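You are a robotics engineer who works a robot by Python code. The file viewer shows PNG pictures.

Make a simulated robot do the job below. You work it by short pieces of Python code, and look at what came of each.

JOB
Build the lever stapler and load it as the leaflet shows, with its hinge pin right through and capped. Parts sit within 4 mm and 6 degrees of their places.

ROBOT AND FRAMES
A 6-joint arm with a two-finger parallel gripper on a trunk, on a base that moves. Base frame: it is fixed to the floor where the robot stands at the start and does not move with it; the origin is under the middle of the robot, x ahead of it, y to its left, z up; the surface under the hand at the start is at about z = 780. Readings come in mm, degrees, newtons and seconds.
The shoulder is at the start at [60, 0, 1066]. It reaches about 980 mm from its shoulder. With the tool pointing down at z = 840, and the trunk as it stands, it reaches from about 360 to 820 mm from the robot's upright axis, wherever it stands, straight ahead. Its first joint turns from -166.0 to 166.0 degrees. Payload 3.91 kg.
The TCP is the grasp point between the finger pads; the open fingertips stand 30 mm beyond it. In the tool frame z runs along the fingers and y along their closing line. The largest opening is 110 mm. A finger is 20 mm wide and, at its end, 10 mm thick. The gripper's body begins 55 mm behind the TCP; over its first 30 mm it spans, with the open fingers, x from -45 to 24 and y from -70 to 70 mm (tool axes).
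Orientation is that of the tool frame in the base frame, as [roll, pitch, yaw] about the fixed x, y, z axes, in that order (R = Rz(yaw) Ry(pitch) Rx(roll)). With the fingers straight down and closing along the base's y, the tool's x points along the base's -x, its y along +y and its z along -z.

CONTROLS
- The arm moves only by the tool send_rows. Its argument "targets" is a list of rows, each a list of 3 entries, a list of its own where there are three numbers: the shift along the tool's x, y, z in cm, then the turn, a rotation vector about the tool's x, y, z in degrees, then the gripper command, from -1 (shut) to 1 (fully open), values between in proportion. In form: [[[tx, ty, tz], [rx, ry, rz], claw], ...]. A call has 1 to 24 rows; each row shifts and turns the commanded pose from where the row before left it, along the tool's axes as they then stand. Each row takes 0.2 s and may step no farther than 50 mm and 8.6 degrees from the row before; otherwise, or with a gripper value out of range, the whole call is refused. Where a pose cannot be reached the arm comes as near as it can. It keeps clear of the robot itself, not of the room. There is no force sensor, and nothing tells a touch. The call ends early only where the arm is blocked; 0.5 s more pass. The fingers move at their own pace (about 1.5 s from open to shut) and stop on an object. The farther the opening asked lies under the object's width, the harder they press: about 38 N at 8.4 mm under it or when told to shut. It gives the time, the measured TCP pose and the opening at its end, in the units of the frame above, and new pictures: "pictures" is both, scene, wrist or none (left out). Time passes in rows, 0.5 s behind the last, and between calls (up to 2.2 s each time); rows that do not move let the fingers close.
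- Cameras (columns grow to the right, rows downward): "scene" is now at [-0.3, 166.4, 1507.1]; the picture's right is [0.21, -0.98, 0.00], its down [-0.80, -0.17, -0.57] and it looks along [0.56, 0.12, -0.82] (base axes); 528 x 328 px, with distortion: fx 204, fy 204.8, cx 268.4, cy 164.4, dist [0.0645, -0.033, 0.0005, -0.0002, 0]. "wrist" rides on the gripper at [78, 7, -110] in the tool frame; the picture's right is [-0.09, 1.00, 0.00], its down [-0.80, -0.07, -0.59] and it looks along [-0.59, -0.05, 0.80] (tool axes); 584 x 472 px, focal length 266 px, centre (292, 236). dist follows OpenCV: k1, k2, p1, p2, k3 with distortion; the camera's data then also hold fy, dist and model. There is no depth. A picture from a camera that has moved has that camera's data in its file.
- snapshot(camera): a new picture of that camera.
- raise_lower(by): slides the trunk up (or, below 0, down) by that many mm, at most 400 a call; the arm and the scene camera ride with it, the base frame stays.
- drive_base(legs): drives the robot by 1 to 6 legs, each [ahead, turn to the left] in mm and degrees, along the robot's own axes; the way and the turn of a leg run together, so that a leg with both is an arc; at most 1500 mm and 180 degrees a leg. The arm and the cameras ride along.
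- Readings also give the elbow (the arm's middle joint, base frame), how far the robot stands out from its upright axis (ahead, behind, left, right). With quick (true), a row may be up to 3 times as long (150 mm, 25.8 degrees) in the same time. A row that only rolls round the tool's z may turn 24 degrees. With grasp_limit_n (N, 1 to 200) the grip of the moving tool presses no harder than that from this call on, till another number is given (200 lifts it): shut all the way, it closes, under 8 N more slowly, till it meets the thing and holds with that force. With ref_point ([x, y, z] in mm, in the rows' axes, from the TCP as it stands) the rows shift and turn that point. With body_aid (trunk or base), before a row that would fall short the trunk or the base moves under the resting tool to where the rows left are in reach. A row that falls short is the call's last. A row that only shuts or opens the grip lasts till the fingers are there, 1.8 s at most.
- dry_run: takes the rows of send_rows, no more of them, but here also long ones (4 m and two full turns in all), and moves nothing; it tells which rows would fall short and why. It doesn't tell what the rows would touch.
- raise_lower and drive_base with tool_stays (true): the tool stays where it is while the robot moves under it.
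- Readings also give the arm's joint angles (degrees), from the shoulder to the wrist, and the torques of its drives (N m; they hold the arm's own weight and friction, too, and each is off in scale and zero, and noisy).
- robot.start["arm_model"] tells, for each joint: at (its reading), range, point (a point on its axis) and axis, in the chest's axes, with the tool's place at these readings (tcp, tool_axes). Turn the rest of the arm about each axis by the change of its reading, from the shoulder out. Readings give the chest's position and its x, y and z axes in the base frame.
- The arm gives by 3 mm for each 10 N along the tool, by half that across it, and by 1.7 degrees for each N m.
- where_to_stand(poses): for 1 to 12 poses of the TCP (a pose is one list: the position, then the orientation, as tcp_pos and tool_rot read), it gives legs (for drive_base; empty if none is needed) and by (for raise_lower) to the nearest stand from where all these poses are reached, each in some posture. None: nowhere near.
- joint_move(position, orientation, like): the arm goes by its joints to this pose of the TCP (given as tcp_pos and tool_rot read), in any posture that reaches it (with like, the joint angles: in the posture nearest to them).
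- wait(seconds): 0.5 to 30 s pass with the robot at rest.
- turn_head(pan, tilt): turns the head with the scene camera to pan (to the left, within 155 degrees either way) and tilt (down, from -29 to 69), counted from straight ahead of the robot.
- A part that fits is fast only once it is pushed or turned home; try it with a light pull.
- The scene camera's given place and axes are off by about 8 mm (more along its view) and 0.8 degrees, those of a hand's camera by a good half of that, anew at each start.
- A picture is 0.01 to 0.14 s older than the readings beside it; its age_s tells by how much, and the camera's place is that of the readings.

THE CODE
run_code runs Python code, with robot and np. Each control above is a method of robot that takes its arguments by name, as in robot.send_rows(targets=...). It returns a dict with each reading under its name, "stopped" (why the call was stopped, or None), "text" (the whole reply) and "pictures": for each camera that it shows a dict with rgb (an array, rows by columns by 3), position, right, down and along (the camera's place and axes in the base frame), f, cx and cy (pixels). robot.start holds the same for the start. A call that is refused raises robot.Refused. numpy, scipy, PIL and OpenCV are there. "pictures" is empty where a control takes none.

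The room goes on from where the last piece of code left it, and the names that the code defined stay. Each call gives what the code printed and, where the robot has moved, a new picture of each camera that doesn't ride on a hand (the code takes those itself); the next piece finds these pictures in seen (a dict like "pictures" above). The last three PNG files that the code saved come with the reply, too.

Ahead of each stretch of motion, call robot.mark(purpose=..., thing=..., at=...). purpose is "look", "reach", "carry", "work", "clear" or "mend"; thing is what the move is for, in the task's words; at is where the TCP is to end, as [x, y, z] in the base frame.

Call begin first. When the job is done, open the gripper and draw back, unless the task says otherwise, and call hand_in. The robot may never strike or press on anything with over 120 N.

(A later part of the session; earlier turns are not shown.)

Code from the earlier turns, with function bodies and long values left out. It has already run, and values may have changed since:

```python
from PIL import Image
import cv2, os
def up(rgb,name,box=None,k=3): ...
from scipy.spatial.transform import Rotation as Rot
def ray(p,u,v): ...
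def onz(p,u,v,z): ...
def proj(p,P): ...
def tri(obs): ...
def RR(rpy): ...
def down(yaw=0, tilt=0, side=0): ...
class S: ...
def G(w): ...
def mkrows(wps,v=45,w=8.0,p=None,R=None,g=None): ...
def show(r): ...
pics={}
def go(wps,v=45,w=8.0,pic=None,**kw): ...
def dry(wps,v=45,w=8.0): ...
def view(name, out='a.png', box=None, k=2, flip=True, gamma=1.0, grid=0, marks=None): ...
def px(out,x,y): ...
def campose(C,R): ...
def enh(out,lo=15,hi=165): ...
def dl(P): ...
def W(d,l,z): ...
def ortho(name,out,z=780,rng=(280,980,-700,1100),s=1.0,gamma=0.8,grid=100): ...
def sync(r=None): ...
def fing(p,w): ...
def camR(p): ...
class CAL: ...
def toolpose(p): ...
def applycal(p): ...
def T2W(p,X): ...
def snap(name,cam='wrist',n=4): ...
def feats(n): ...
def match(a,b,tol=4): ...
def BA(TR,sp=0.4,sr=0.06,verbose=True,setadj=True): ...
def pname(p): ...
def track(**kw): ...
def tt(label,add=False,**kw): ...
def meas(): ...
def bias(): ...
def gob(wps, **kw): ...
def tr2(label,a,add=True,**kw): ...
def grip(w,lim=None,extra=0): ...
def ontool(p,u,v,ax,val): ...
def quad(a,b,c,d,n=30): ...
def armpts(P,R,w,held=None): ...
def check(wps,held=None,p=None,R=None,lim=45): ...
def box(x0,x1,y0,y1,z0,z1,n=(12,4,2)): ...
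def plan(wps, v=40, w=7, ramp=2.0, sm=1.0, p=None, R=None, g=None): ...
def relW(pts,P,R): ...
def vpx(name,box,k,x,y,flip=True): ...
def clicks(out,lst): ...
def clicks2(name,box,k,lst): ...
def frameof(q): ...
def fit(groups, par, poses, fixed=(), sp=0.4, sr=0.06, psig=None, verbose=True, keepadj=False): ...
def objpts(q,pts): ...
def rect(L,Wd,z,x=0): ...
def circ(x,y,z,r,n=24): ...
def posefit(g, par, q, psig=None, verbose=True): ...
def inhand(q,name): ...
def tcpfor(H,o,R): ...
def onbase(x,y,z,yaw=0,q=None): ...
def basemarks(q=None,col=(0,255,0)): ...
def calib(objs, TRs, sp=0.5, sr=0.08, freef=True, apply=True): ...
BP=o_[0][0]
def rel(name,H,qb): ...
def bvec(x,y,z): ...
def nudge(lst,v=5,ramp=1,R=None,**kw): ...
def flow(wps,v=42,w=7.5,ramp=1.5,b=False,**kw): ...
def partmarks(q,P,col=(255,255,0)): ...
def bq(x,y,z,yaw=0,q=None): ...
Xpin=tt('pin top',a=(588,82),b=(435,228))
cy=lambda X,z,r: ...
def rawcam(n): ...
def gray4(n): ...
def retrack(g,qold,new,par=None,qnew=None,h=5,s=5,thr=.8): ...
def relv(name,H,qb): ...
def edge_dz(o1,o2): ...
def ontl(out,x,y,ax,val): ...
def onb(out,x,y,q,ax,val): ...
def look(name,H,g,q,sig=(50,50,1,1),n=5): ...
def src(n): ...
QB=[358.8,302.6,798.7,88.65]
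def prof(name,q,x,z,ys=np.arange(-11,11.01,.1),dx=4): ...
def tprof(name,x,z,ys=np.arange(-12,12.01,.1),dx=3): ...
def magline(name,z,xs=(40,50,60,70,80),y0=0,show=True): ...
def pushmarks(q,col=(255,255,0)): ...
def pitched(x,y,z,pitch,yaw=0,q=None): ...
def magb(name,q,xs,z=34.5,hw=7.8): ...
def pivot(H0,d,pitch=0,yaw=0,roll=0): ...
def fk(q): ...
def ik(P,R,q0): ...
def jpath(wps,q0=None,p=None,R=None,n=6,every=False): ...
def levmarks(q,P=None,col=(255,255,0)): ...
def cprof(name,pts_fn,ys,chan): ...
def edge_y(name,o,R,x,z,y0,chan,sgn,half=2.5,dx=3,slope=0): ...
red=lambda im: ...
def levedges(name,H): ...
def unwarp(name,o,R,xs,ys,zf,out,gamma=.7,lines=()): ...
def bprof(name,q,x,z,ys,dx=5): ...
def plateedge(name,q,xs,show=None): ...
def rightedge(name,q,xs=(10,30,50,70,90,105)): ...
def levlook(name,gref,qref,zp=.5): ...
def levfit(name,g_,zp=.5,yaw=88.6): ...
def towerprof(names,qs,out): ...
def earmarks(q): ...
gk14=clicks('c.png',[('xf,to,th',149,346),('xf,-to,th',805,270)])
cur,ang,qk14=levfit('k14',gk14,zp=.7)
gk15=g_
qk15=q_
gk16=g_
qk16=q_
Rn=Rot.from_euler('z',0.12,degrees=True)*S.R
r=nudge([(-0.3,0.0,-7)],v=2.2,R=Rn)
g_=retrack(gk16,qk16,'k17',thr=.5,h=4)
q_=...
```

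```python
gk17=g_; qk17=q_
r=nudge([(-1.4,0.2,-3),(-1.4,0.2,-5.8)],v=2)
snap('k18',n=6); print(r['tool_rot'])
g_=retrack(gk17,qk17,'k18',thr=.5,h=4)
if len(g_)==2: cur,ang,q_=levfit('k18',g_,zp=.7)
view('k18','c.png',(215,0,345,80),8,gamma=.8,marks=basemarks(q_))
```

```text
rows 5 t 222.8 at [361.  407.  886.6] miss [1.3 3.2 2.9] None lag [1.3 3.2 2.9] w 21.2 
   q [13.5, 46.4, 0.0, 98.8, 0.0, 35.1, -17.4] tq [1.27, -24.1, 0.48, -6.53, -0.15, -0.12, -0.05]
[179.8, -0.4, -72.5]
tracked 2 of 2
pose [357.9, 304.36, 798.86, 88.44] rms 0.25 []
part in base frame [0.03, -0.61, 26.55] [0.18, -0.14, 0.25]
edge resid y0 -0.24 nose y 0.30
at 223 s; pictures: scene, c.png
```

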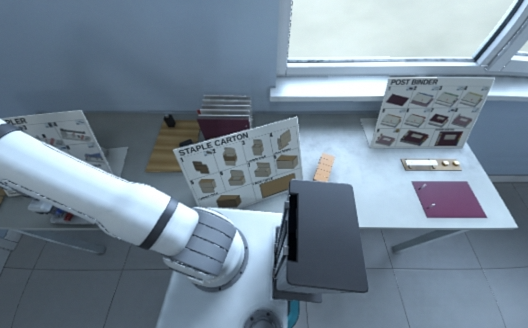

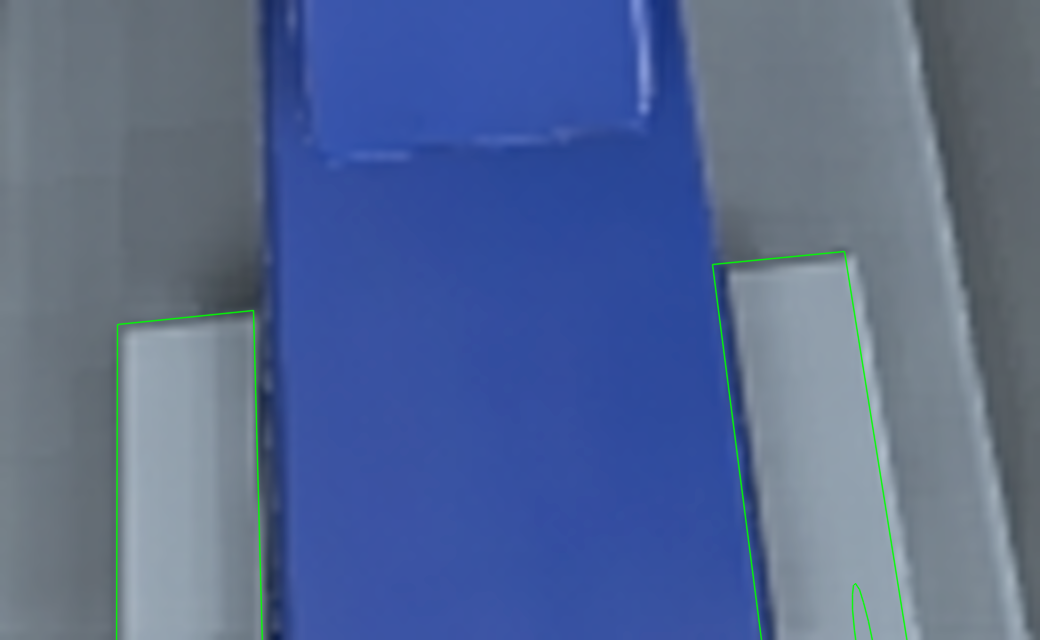

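```python
gk18=clicks('c.png',[('xf,to,th',121,331),('xf,-to,th',856,256)])
cur,ang,qk18=levfit('k18',gk18,zp=.7)
Rn=Rot.from_euler('z',-0.1,degrees=True)*S.R
r=nudge([(-0.5,0,-2.4)],v=1.2,R=Rn)
snap('k19',n=6); print(r['tool_rot'])
g_=retrack(gk18,qk18,'k19',thr=.5,h=4)
if len(g_)==2: cur,ang,q_=levfit('k19',g_,zp=.7)
view('k19','c.png',(215,0,345,80),8,gamma=.8,marks=basemarks(q_))
```

```text
pose [358.3, 304.01, 799.41, 88.45] rms 0.24 []
part in base frame [0.37, -0.2, 26.0] [0.18, -0.14, 0.25]
edge resid y0 0.28 nose y 0.70
rows 4 t 223.8 at [361.  405.8 884.4] miss [1.2 2.5 3.1] [ 0.5  0.2 -0.1] lag [1.2 2.5 3.1] w 21.2 
   q [13.6, 46.5, 0.0, 99.2, 0.2, 34.4, -17.6] tq [1.46, -22.91, 0.41, -5.66, -0.18, 0.19, -0.05]
[180.0, 0.0, -72.3]
tracked 2 of 2
pose [358.25, 303.41, 799.22, 88.51] rms 0.13 []
part in base frame [0.1, -0.3, 23.44] [0.22, -0.46, 0.25]
edge resid y0 0.40 nose y 0.57
at 224 s; pictures: scene, c.png
```

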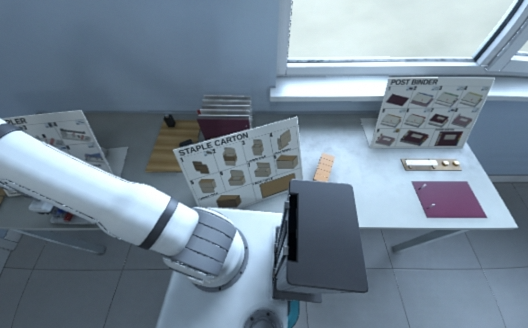

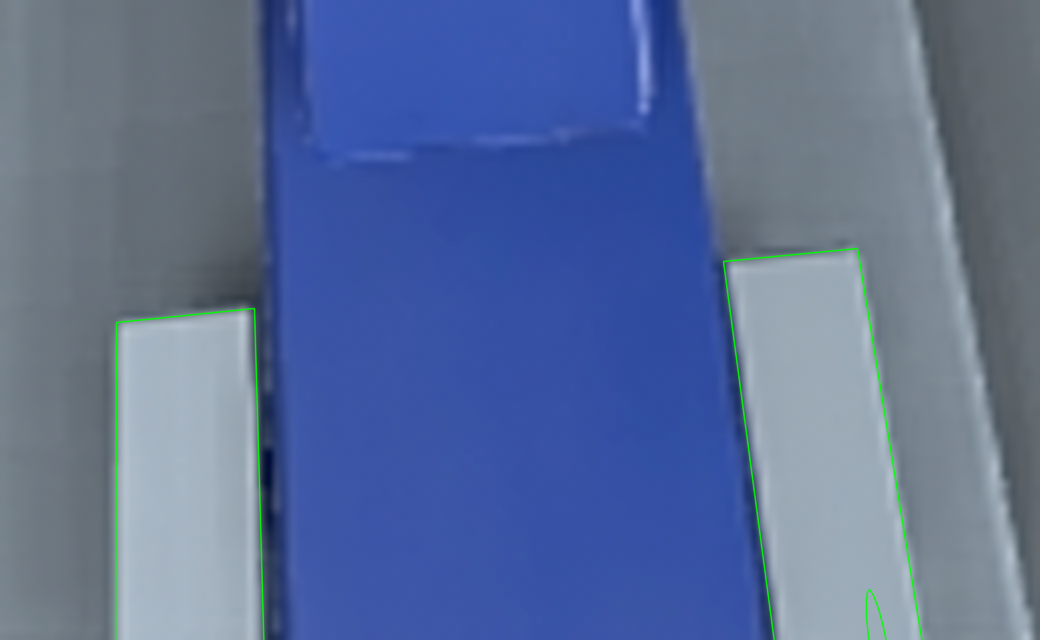

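```python
print(Xpin, dl(Xpin) if abs(Xpin[0]-809)>1 else '')
Xp=W(809.1,217.3,852.5)
def pinpose(phi,th,gap=1.2,back=3):
    # fingers point along azimuth phi (from d) at th from vertical, camera above; lowest fingertip corner 'gap' over the head's underside
    R=down(19+180+phi,-th); corner=Xp+[0,0,-10+gap]+back*Rot.from_euler('z',19+phi,degrees=True).apply([1,0,0])
    return corner-R.apply([-9.3,0,29.4]),R
for phi,th in [(0,60),(-15,60),(10,60)]:
    P,R=pinpose(phi,th); print(phi,th,dl(P),dl(R.apply([0,0,1])),dl(R.apply([1,0,0])))
    Hpin=(R.inv().apply(Xp+[0,0,-10]-P),R.inv().apply([0,0,-1]))
    Ri=down(19+180+QB[3]-90,90-th); Pi=onbase(0,-21-55,33.5)[0]-Ri.apply(Hpin[0]); print(dl(Ri.apply(Hpin[1])),dl(Pi))
    wps=[(S.p+[0,0,60],None),(W(470,300,950),down(150)),(W(620,240,930),down(195+phi,-30)),(P-R.apply([0,0,45])+[0,0,10],R),(P,R),(P+[0,0,65],R),(W(620,250,930),down(199,-15)),(Pi+[0,0,40],Ri),(Pi,Ri),(Pi+bvec(0,55,0),Ri)]
    jpath(wps); check(wps,lim=60)
```

```text
[694.3 468.9 852.5] [809.1 217.3 852.5]
0 60 [791.3 217.3 866.5] [ 0.9 -0.  -0.5] [ 0.5 -0.   0.9]
[-1.  0. -0.] [458.7 300.2 850. ]
[13, 40, 0, 100, 0, 40, -17] 0.0
[29, 35, 0, 109, 0, 36, -75] 0.0
[37, 39, 0, 111, -68, 25, -66] 0.0
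[44, 54, 0, 104, -127, 45, -20] 0.0
[47, 60, 0, 96, -129, 43, -21] 0.0
[47, 52, 0, 100, -124, 40, -27] 0.0
[41, 40, 0, 104, -24, 27, -116] 0.0
[37, 50, 0, 97, 27, 57, -150] 0.0
[37, 54, 0, 96, 28, 54, -152] 0.0
[32, 52, 0, 103, 32, 49, -153] 0.0
clear: {('fore', 'leaf1'): (50, np.float64(9.0)), ('wrist', 'leaf1'): (52, np.float64(9.0)), ('cam', 'leaf1'): (56, np.float64(9.7)), ('body', 'leaf1'): (39, np.float64(9.0))} L 498 573
-15 60 [791.9 221.9 866.5] [ 0.8 -0.2 -0.5] [ 0.5 -0.1  0.9]
[-1.  0. -0.] [458.7 300.2 850. ]
[13, 40, 0, 100, 0, 40, -17] 0.0
[29, 35, 0, 109, 0, 36, -75] 0.0
[36, 41, 0, 107, -57, 34, -63] 0.0
[40, 57, 0, 95, -101, 50, -32] 0.0
[43, 63, 0, 88, -104, 48, -33] 0.0
[43, 55, 0, 91, -100, 47, -39] 0.0
[41, 40, 0, 104, -24, 27, -116] 0.0
[37, 50, 0, 97, 27, 57, -150] 0.0
[37, 54, 0, 96, 28, 54, -152] 0.0
[32, 52, 0, 103, 32, 49, -153] 0.0
clear: {('fore', 'leaf1'): (50, np.float64(9.0)), ('wrist', 'leaf1'): (52, np.float64(9.0)), ('cam', 'leaf1'): (56, np.float64(9.7)), ('body', 'leaf1'): (39, np.float64(9.0))} L 510 606
10 60 [791.6 214.2 866.5] [ 0.9  0.2 -0.5] [0.5 0.1 0.9]
[-1.  0. -0.] [458.7 300.2 850. ]
[13, 40, 0, 100, 0, 40, -17] 0.0
[29, 35, 0, 109, 0, 36, -75] 0.0
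[38, 38, 0, 114, -78, 19, -67] 0.0
[48, 52, 0, 109, -146, 44, -12] 0.0
[50, 59, 0, 100, -146, 42, -13] 0.0
[50, 51, 0, 103, -143, 37, -18] 0.0
[41, 40, 0, 104, -24, 27, -116] 0.0
[37, 50, 0, 97, 27, 57, -150] 0.0
[37, 54, 0, 96, 28, 54, -152] 0.0
[32, 52, 0, 103, 32, 49, -153] 0.0
clear: {('fore', 'leaf1'): (50, np.float64(9.0)), ('wrist', 'leaf1'): (52, np.float64(9.0)), ('cam', 'leaf1'): (56, np.float64(9.7)), ('body', 'leaf1'): (39, np.float64(9.0))} L 485 573
at 224 s; pictures: none, as the robot has not moved
```

```python
robot.mark(purpose='clear',thing='lever',at=W(415,365,950).tolist())
r=grip(40)
wps=[(S.p+bvec(0,0,22),None,None,16),(S.p+bvec(-6,0,52),None),(W(415,365,950),down(160))]
check(wps)
r=flow(wps,v=28,w=8)
snap('n1',n=6)
view('n1','a.png',None,2,gamma=.8)
```

```text
t 224.6 tcp [210.8 498.3 884.1] rot [179.8, -0.5, -72.5] w 39.5 stopped None
   err [ 2.  -0.1  2.7] [-0.1  0.2 -0.1] q [13.5, 46.7, 0.0, 99.0, -0.1, 34.8, -17.4] tq [0.64, -22.67, 0.37, -6.53, -0.29, 0.06, 0.04]
clear: {} L 539 556
rows 11 t 227.2 at [417.1 364.5 951.3] miss [ 2.1 -0.5  1.3] [ 0.1  0.3 -0.4] lag [ 2.1 -0.5  1.3] w 39.5 
   q [20.6, 38.0, 0.0, 102.6, 0.3, 39.3, -76.8] tq [0.86, -20.97, 0.37, -6.56, -0.3, -0.11, 0.07]
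at 227 s; pictures: scene, a.png
```

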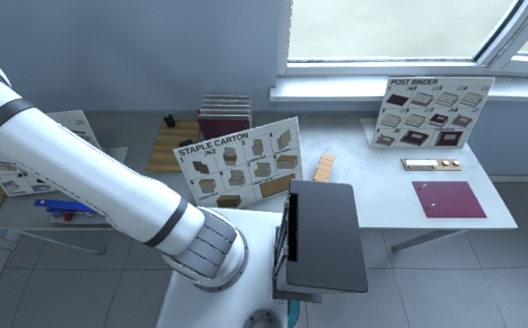

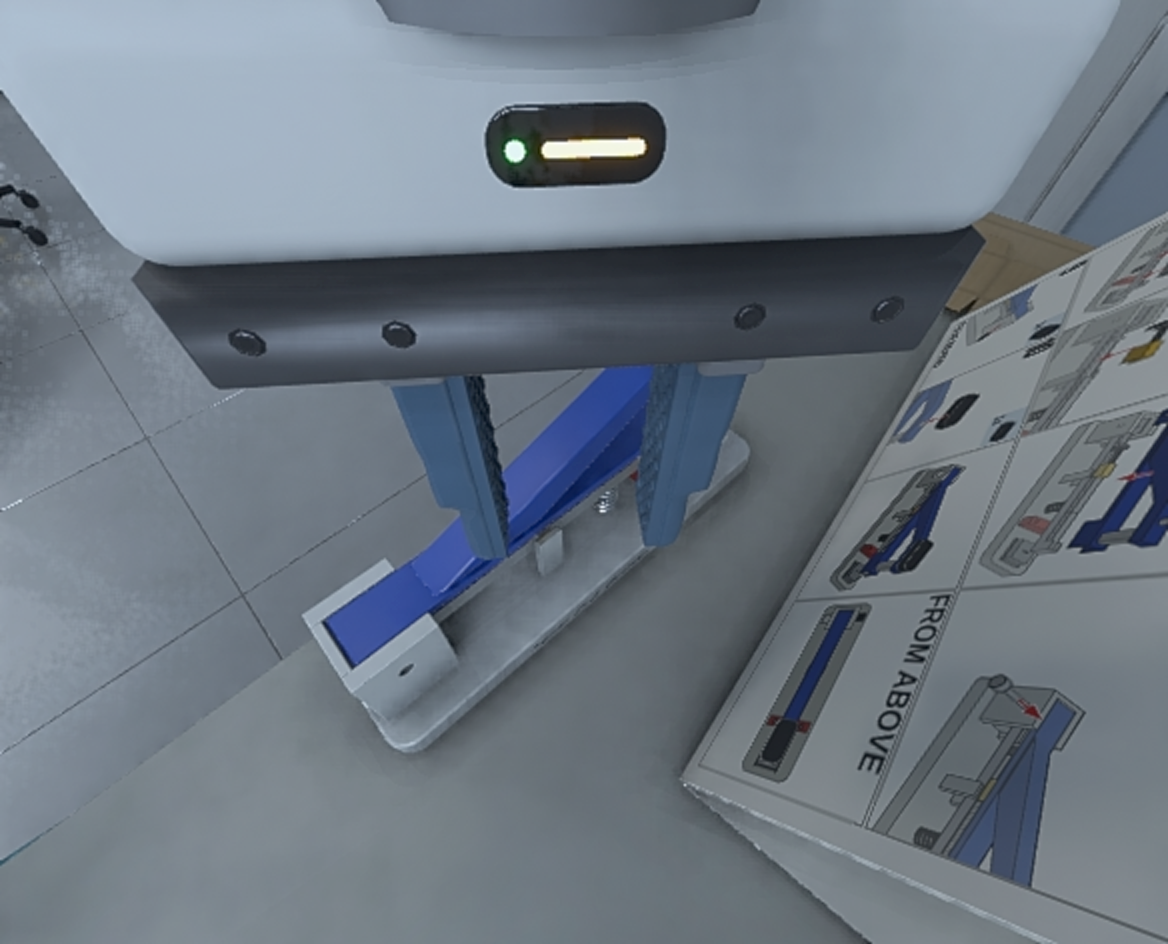

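```python
view('n1','a.png',(340,90,440,205),10,gamma=.8)
view('n1','b.png',(250,160,370,290),8,gamma=.7)
view(seen['scene'],'c.png',(30,180,150,240),9,flip=False)
```

```text
at 227 s; pictures: a.png, b.png, c.png
```

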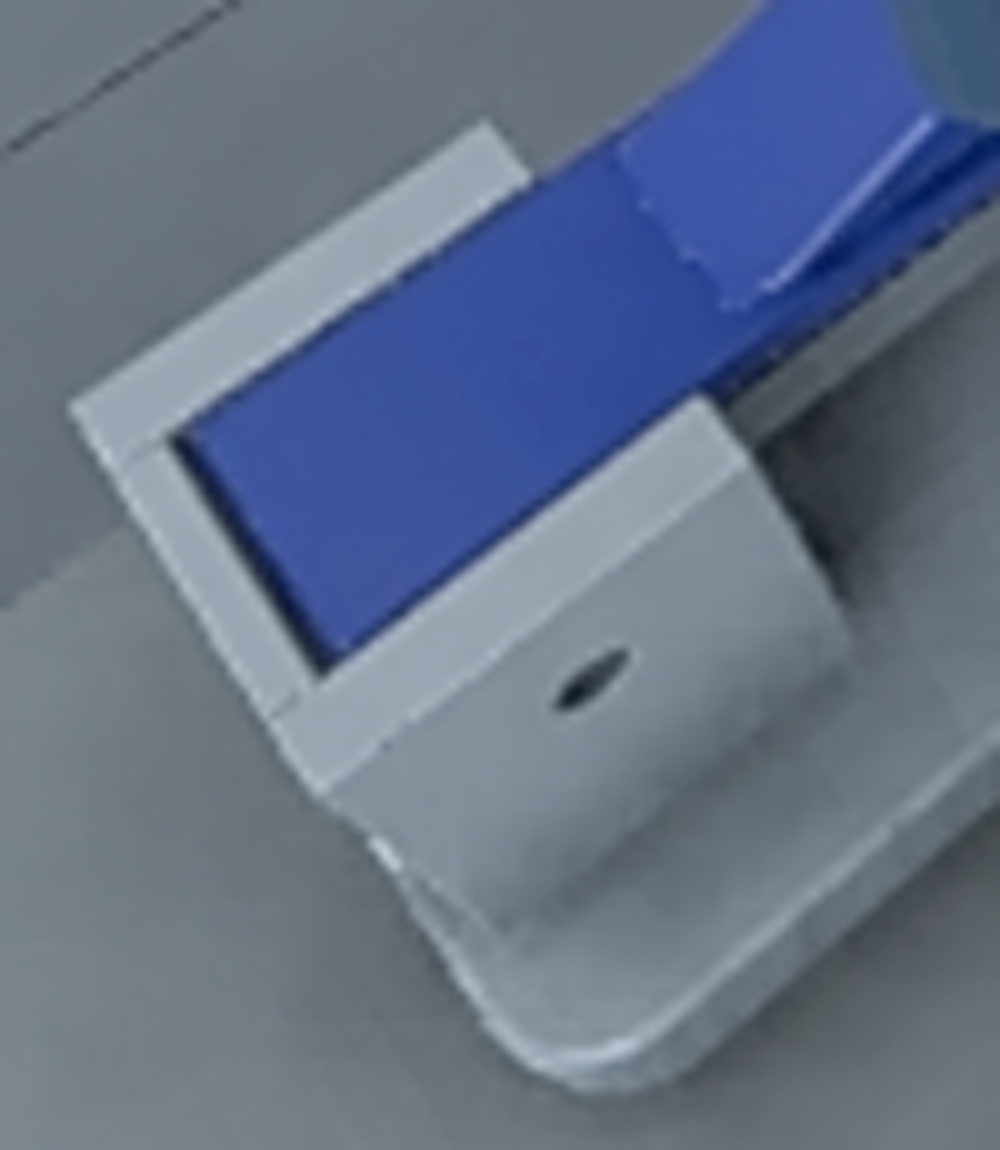

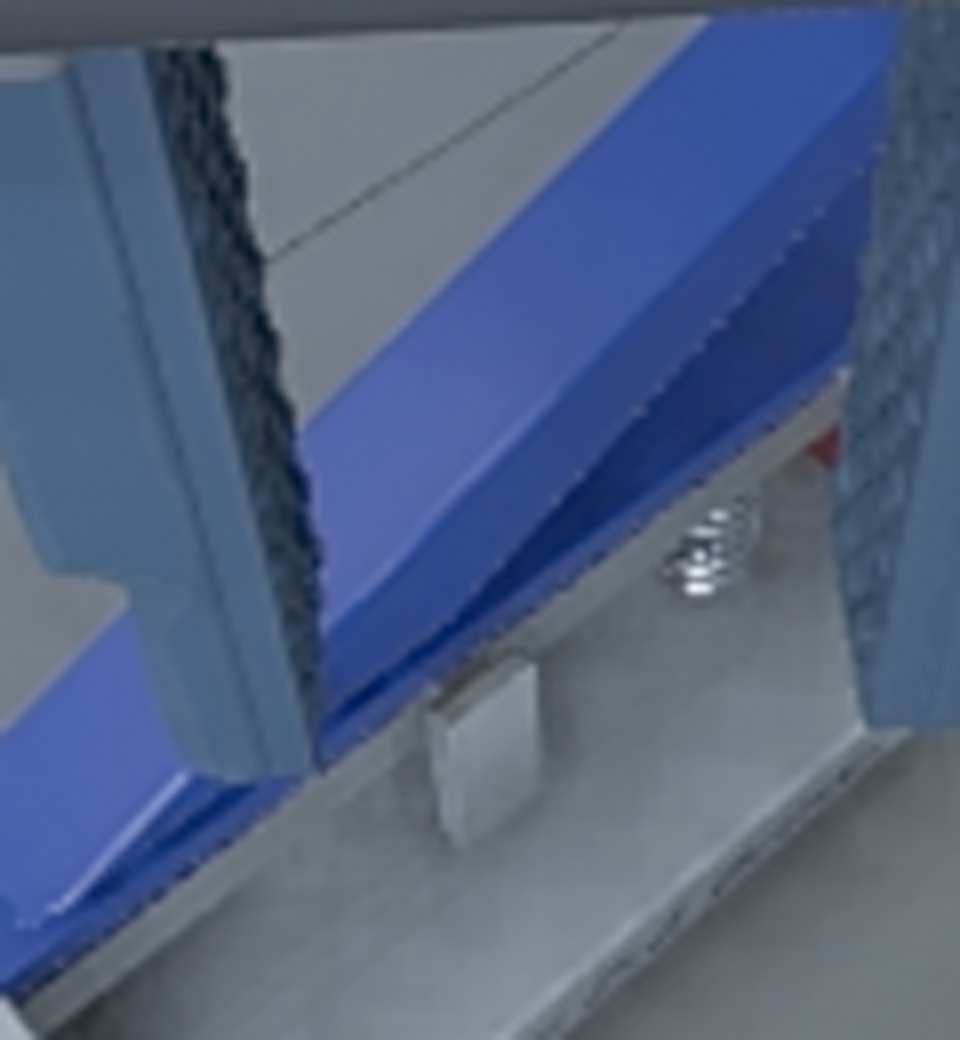

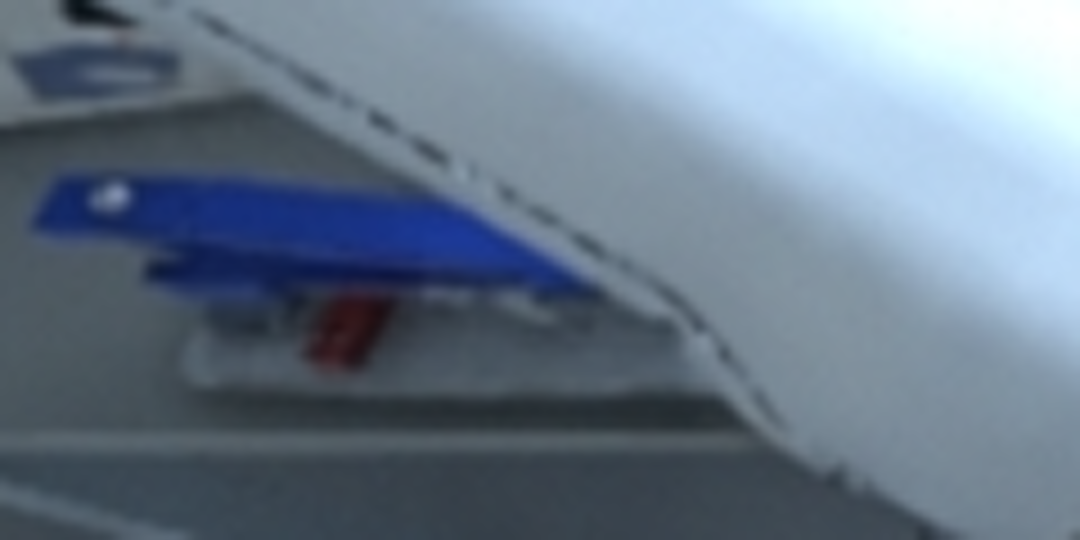

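```python
gn1=clicks('a.png',[('xb,to,th',68,404),('xf,to,th',486,117),('xf,-to,th',752,457),('xf,-ti,th',704,393),('xb,-to,th',318,798),('0,-to,hz',593,679),('xf,-to,0',856,660)])+clicks('b.png',[('px0,-po,ph',445,722),('px1,-po,ph',537,660),('px0,-po,0',462,850)])
qn1=posefit(gn1,BP,QB,[50,50,1.5,2])
print('lever rear',onb('a.png',192,436,qn1,2,48.8),onb('a.png',343,652,qn1,2,48.8))
print('ramp start',onb('a.png',617,147,qn1,2,48.8),onb('a.png',732,312,qn1,2,48.8))
def unwarp_side(name,q,y,xs,zs,out,gamma=.7,lines=()):
    o,R=frameof(q); p=rawcam(name); Z,X=np.meshgrid(zs,xs,indexing='ij')
    uv=proj(p,o+R.apply(np.c_[X.ravel(),np.full(X.size,y),Z.ravel()])).astype(np.float32)
    im=cv2.remap(p['rgb'],uv[:,0].reshape(X.shape),uv[:,1].reshape(X.shape),cv2.INTER_CUBIC); im=(255*(im/255.)**gamma).astype(np.uint8)
    for z in lines:
        j=int(np.argmin(abs(zs-z))); im[j,::6]=(255,255,0); cv2.putText(im,str(z),(2,j-3),0,.45,(255,255,0),1)
    for i,x in enumerate(xs):
        if i and int(x//20)!=int(xs[i-1]//20): cv2.putText(im,str(int(round(x))),(i-8,12),0,.45,(255,255,0),1); im[14:22,i]=(255,255,0)
    Image.fromarray(im).save(out)
unwarp_side('n1',qn1,-8.45,np.arange(10,170,.14),np.arange(70,10,-.08),'a.png',lines=(24.3,34.5))
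unwarp_side('n1',qn1,-12.9,np.arange(10,170,.14),np.arange(70,10,-.08),'b.png',lines=(48.8,45))
```

```text
pose [359.42, 301.06, 800.1, 88.6] rms 0.53 [('xf,-to,0', [-0.4, 1.9])]
lever rear [-13.38, 11.88, 48.8] [-12.79, -12.52, 48.8]
ramp start [26.66, 10.98, 48.8] [25.56, -9.12, 48.8]
at 227 s; pictures: a.png, b.png
```

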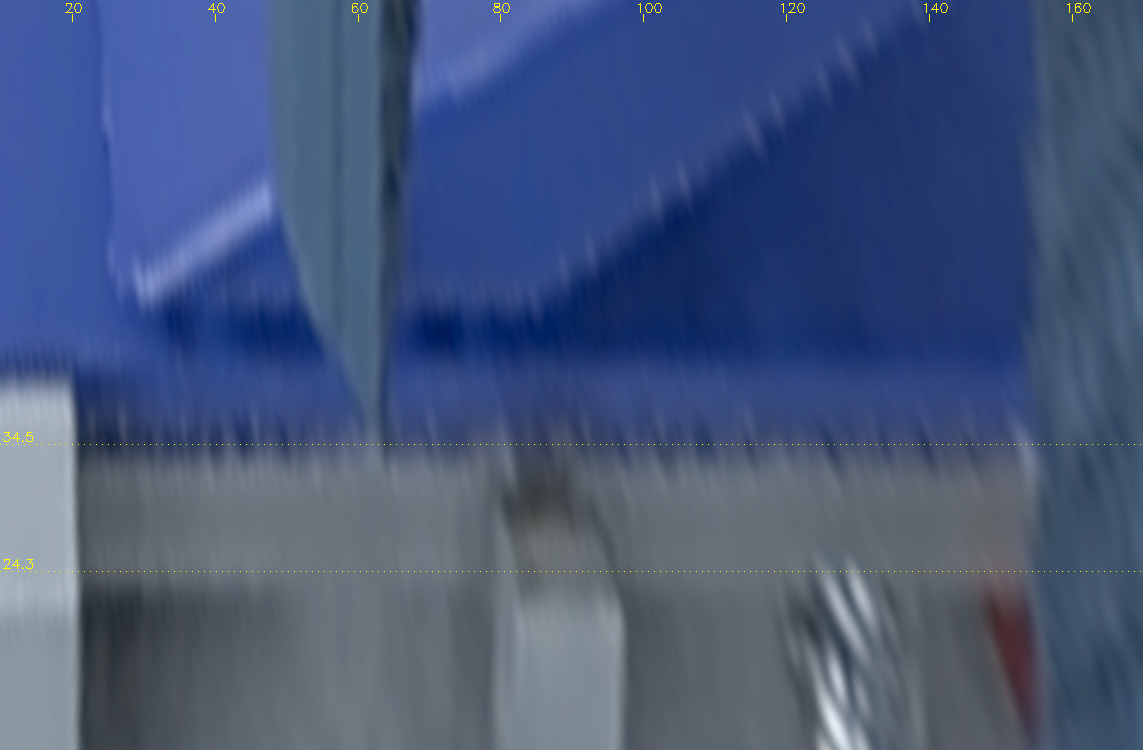

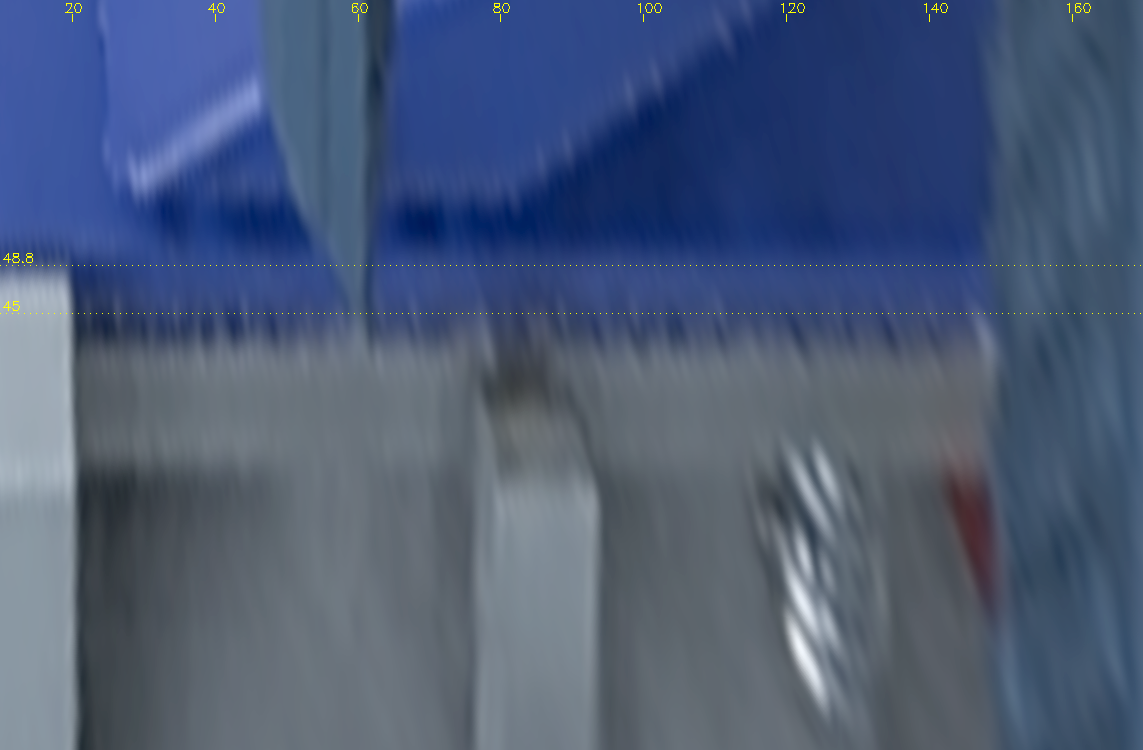

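```python
Pp,Rp=pinpose(-15,60)
pre=Pp-Rp.apply([0,0,20])+[0,0,8]
wps=[(W(470,295,950),down(172,-3)),(W(620,250,935),down(182,-32),36),(pre-Rp.apply([0,0,35])+[0,0,6],Rp,36),(pre,Rp,36,14)]
jpath(wps); check(wps,lim=70); dry(wps)
```

```text
[28, 35, 0, 110, -5, 35, -92] 0.0
[34, 41, 0, 106, -60, 34, -61] 0.0
[39, 56, 0, 96, -100, 50, -32] 0.0
[42, 60, 0, 91, -102, 49, -33] 0.0
clear: {('fore', 'leaf1'): (53, np.float64(3.7)), ('wrist', 'leaf1'): (61, np.float64(3.7)), ('body', 'leaf1'): (53, np.float64(2.5))} L 505 592
every row is in reach
at 227 s; pictures: scene
```

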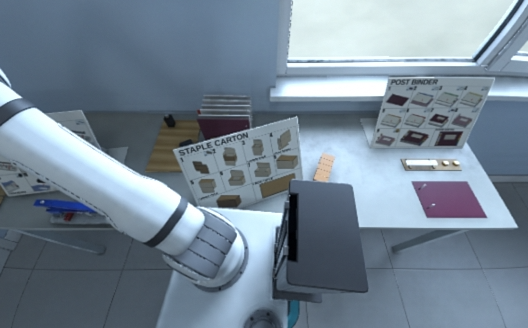

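```python
robot.mark(purpose='reach',thing='hinge pin',at=Pp.tolist())
r=flow(wps,v=35,w=6.5)
snap('h1',n=6)
pm=[(Xp+np.array(circ(0,0,0,8)),(255,255,0),'l'),(Xp+np.array(circ(0,0,-10,8)),(0,255,0),'l')]
view('h1','a.png',(230,130,360,280),7,gamma=.7,marks=pm)
view('h1','b.png',None,2,gamma=.8)
```

```text
rows 16 t 230.9 at [775.8 224.7 885.3] miss [ 0.7 -1.7  0.8] [ 0.3  0.2 -0.5] lag [ 0.7 -1.7  0.8] w 36.1 
   q [41.9, 59.9, 0.0, 91.1, -102.0, 48.6, -33.1] tq [0.79, -25.72, 0.47, -6.05, -0.7, 0.77, 0.03]
at 231 s; pictures: scene, a.png, b.png
```

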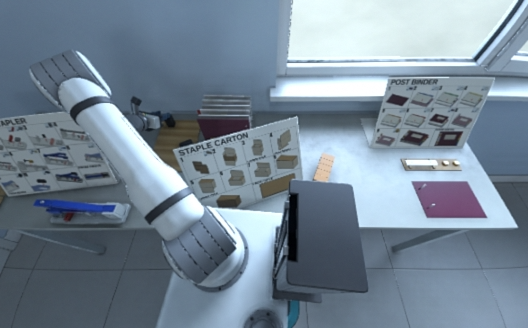

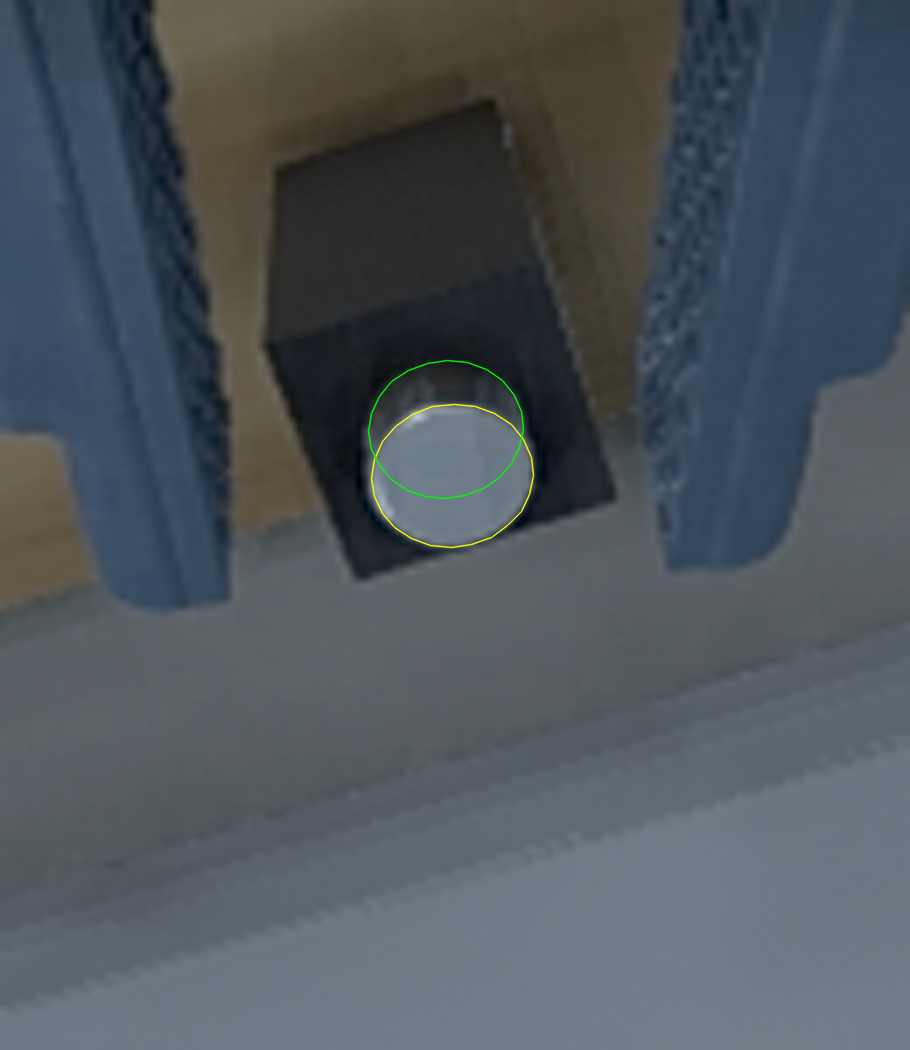

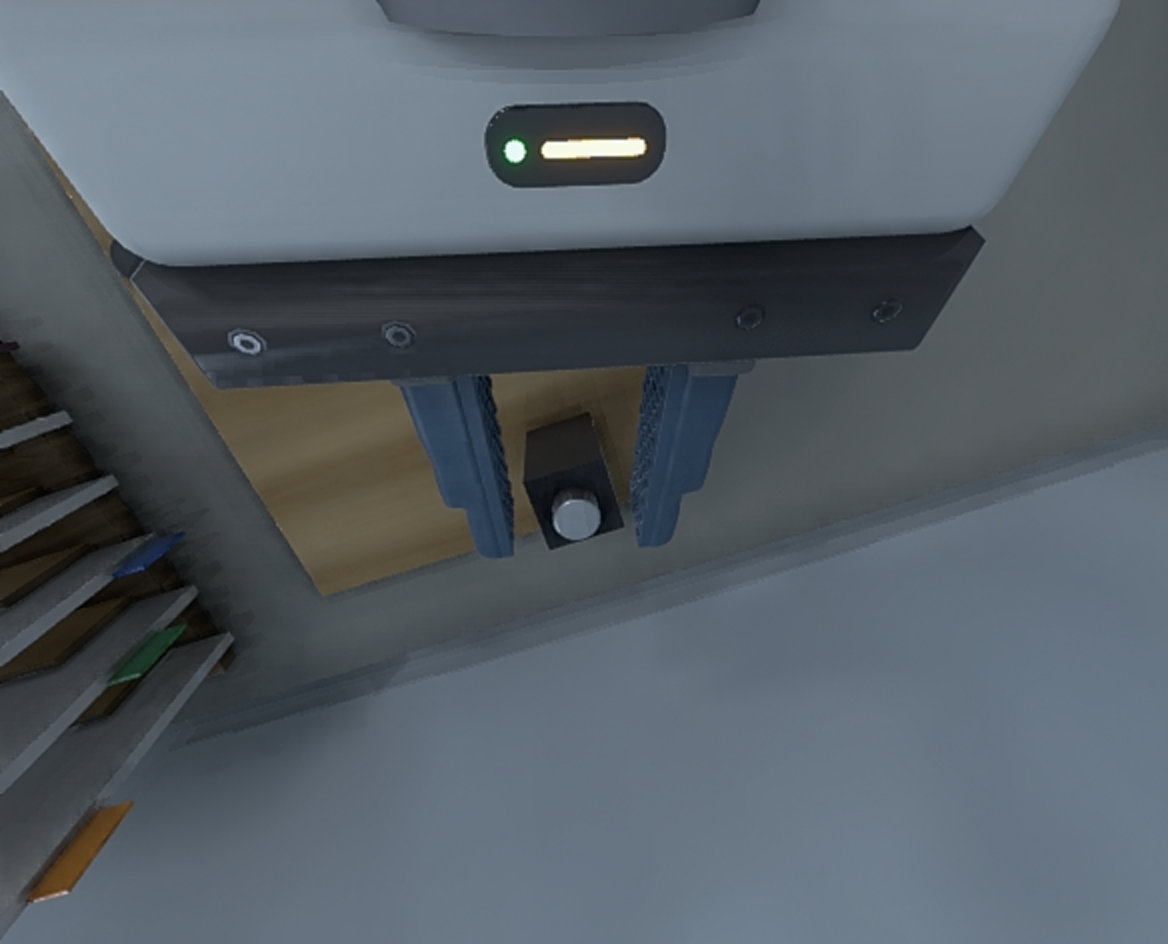

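```python
view('t1','b.png',(5,175,150,290),8,gamma=.55,marks=pm)
view('h1','a.png',(265,190,330,270),14,gamma=.55)
```

```text
at 231 s; pictures: b.png, a.png
```

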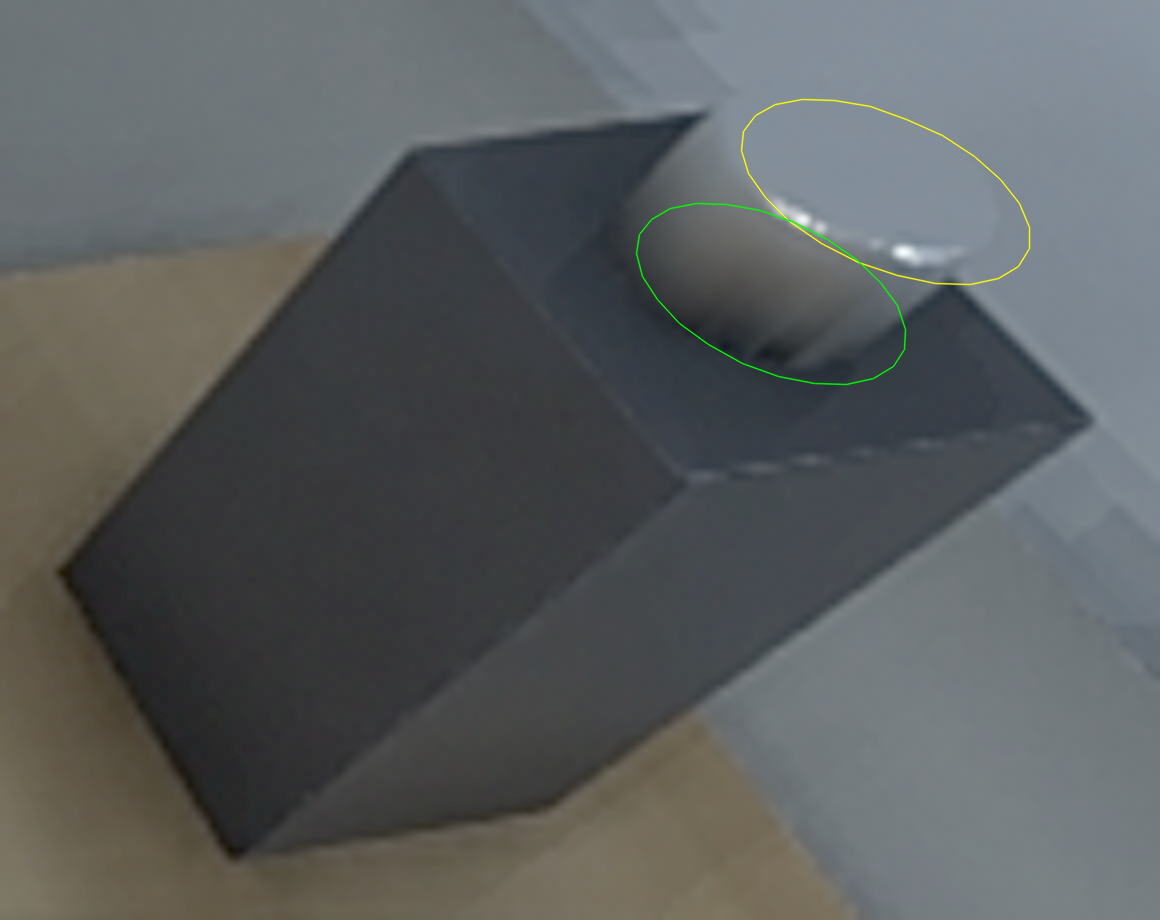

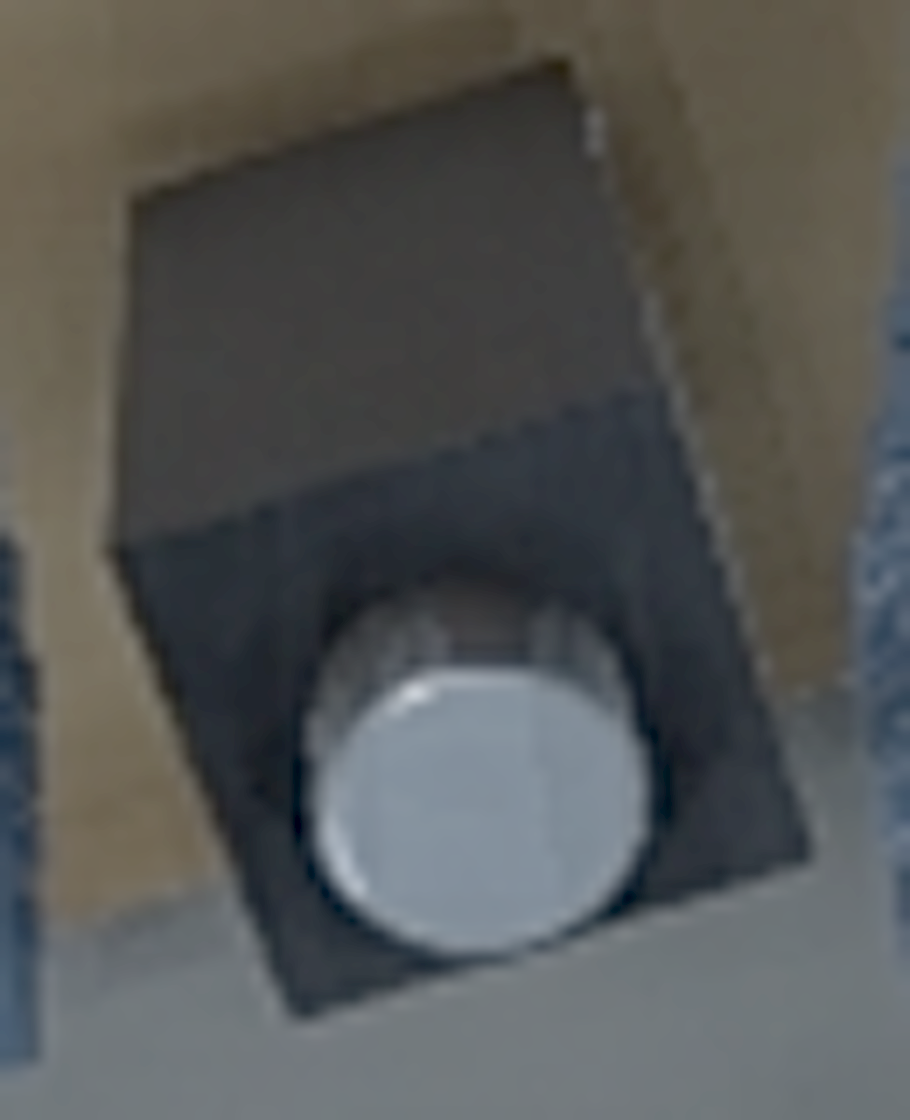

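```python
gh=clicks('b.png',[('-a,a,H',413,150),('-a,-a,H',688,480),('a,-a,H',1097,420),('-a,a,0',58,572),('-a,-a,0',237,860),('a,-a,0',553,808),('ox,oy,Hp',862,178)])
gh1=clicks('a.png',[('-a,-a,0',133,203),('-a,a,0',570,58),('-a,-a,H',110,552),('-a,a,H',665,380),('a,a,H',815,858),('a,-a,H',297,1024),('ox,oy,Hp',484,811)])
HP_,Q=fit({'h':gh+gh1},dict(a=14.5,H=56,Hp=66,ox=0,oy=0),{'h':[809,217,786.8,0]},psig={'h':[50,50,1,50]}); QH=Q['h']
q=posefit(gh1,HP_,QH,[50,50,1,2])
top=objpts(q,[[HP_['ox'],HP_['oy'],HP_['Hp']]])[0]; und=objpts(q,[[HP_['ox'],HP_['oy'],HP_['H']]])[0]; print(dl(top),dl(und))
t,Rt=toolpose(pics['h1']); print('tool frame: top',Rt.inv().apply(top-t),'under',Rt.inv().apply(und-t),'axis',Rt.inv().apply([0,0,-1]))
print('wanted under',Rp.inv().apply(Xp+[0,0,-10]-Pp))
```

```text
{'a': 14.59, 'H': 54.72, 'Hp': 64.88, 'ox': 0.38, 'oy': -0.32}
h [808.31, 218.09, 787.58, -0.22]
   h1 [-0.29, 0.5, -0.11] [0.01, 0.02, 0.01]
   t1 [0.29, -0.5, -0.02] [0.01, 0.01, -0.03]
rms 0.19 big []
pose [808.8, 217.49, 787.39, -0.33] rms 0.15 []
[809.2 217.2 852.3] [809.2 217.2 842.1]
tool frame: top [-11.3  -1.6  46.1] under [-20.1  -1.5  51.2] axis [-0.9  0.   0.5]
wanted under [-11.8  -0.   27.4]
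at 231 s; pictures: none, as the robot has not moved
```

```python
qh1=q
p=S.p+S.R.apply([-8.3,-1.1,23.8])+[0,0,0.4]
r=flow([(p,None,28,9)],ramp=1.5)
snap('h2',n=6)
g_=retrack(gh1,qh1,'h2',par=HP_,thr=.7); print([x[3] for x in g_])
q=posefit(g_,HP_,qh1,[50,50,1,1])
top=objpts(q,[[HP_['ox'],HP_['oy'],HP_['Hp']]])[0]; und=objpts(q,[[HP_['ox'],HP_['oy'],HP_['H']]])[0]
t,Rt=toolpose(pics['h2']); print('tool frame: top',Rt.inv().apply(top-t),'under',Rt.inv().apply(und-t),'corner over holder',(t+Rt.apply([-9.3,0,29.4])-und)[2])
view('h2','a.png',(250,170,345,280),10,gamma=.55,marks=[(top+np.array(circ(0,0,0,8)),(255,255,0),'l')])
```

```text
rows 5 t 232.2 at [792.  222.7 867. ] miss [ 0.6 -0.5  1.2] None lag [ 0.6 -0.5  1.2] w 28.3 
   q [43.1, 63.0, 0.0, 87.7, -102.9, 48.0, -33.5] tq [0.96, -23.78, 0.49, -4.96, -0.43, 0.33, 0.08]
tracked 4 of 7
['-a,-a,0', '-a,a,0', 'a,a,H', 'a,-a,H']
pose [809.1, 218.56, 787.16, -0.83] rms 1.66 [('-a,-a,0', [1.3, -0.1]), ('a,a,H', [-4.5, 0.6])]
tool frame: top [-3.9 -0.3 23.1] under [-12.7  -0.3  28.2] corner over holder 2.3161912005994054
at 232 s; pictures: scene, a.png
```

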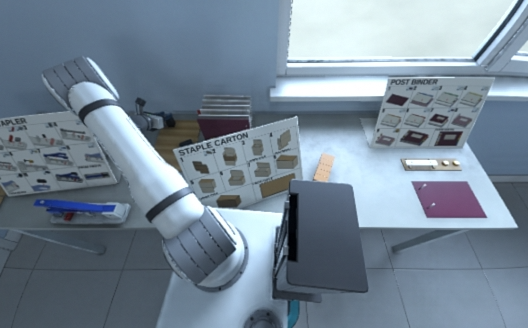

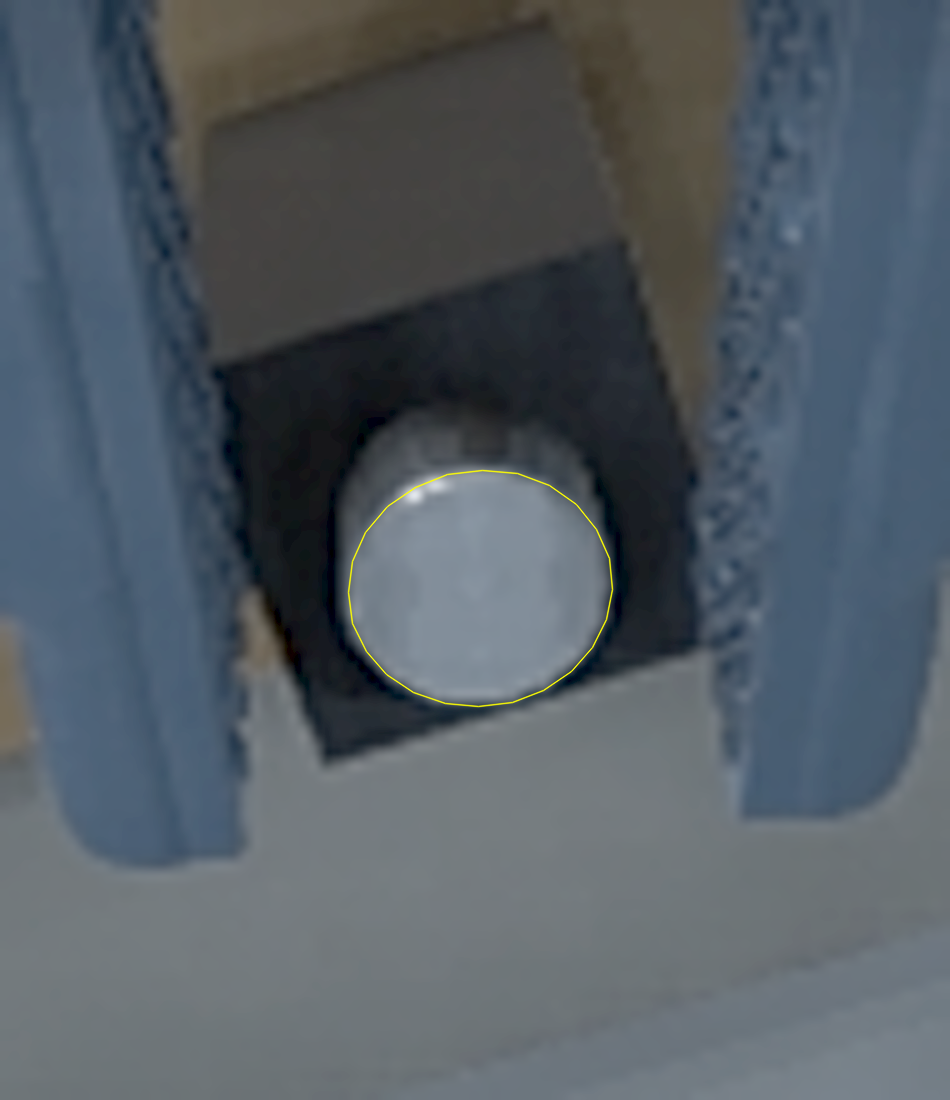

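```python
r=flow([(S.p+[0,0,1.2],None,20)],v=1.2,ramp=1)
r=grip(0,60)
snap('h3',n=6)
view('h3','a.png',(250,170,345,280),10,gamma=.55)
```

```text
rows 2 t 233.2 at [790.9 222.9 867.3] miss [-0.5 -0.3  0.3] None lag [-0.5 -0.3  0.3] w 20.0 
   q [42.9, 62.9, 0.0, 87.8, -102.9, 48.4, -33.3] tq [0.82, -26.4, 0.47, -6.29, -0.54, 0.74, -0.06]
t 234.0 tcp [677.5 467.8 868.6] rot [179.9, -60.1, 3.8] w 14.7 stopped None
   err [ 1.9 -0.9  1.6] [-0.  -0.1 -0.3] q [43.0, 63.0, 0.0, 87.6, -102.9, 48.3, -33.5] tq [0.74, -26.15, 0.44, -6.26, -0.63, 0.81, -0.02]
at 234 s; pictures: scene, a.png
```

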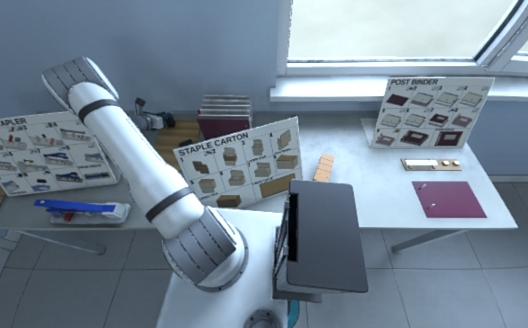

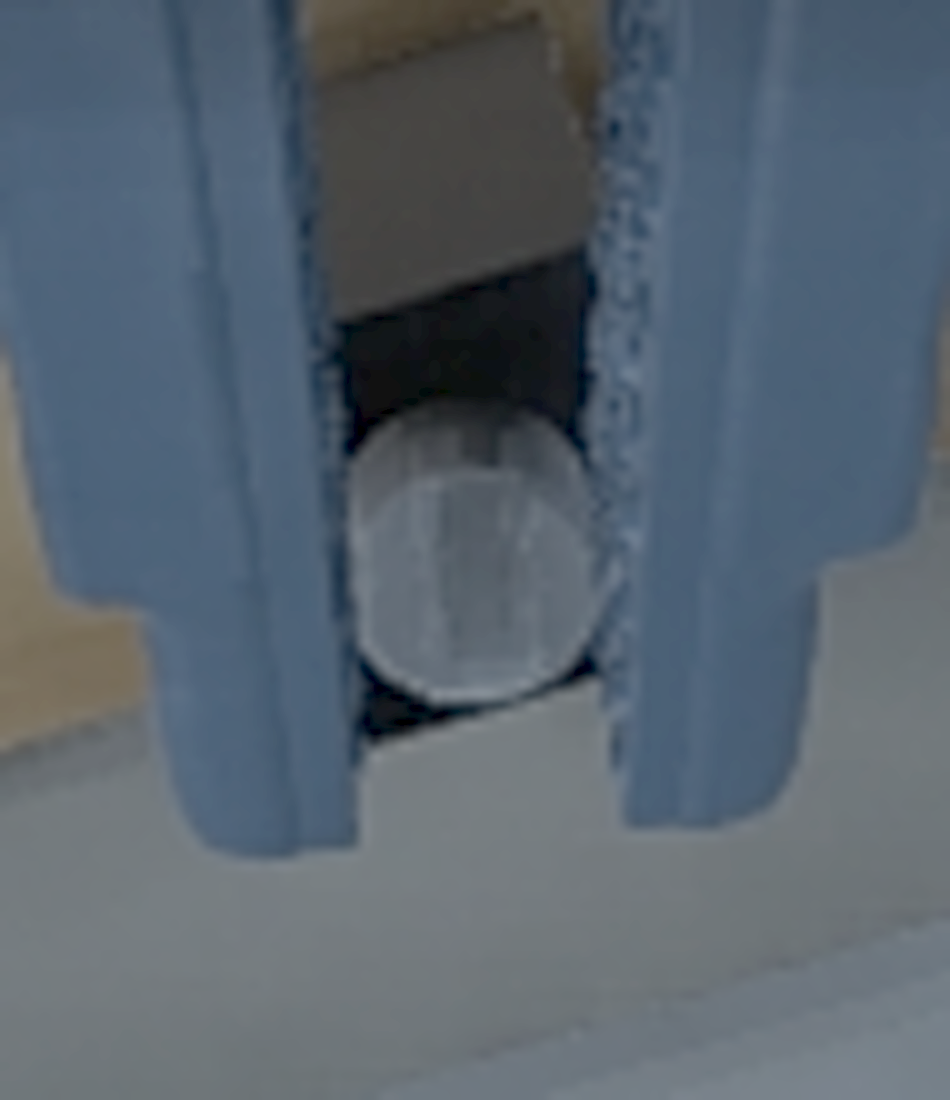

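```python
robot.mark(purpose='carry',thing='hinge pin',at=W(404,301,850).tolist())
r=flow([(S.p+[0,0,64],None)],v=11,ramp=2)
snap('h4',n=6)
view('h4','a.png',(250,170,345,290),9,gamma=.55)
view('h4','b.png',None,2,gamma=.8)
```

```text
rows 8 t 236.0 at [792.4 222.3 931. ] miss [ 1.1 -0.9  0.1] None lag [ 1.1 -0.9  0.1] w 14.7 
   q [43.1, 55.6, 0.0, 90.7, -99.1, 47.4, -39.2] tq [0.62, -25.83, 0.42, -6.62, -0.67, 0.84, -0.01]
at 236 s; pictures: scene, a.png, b.png
```

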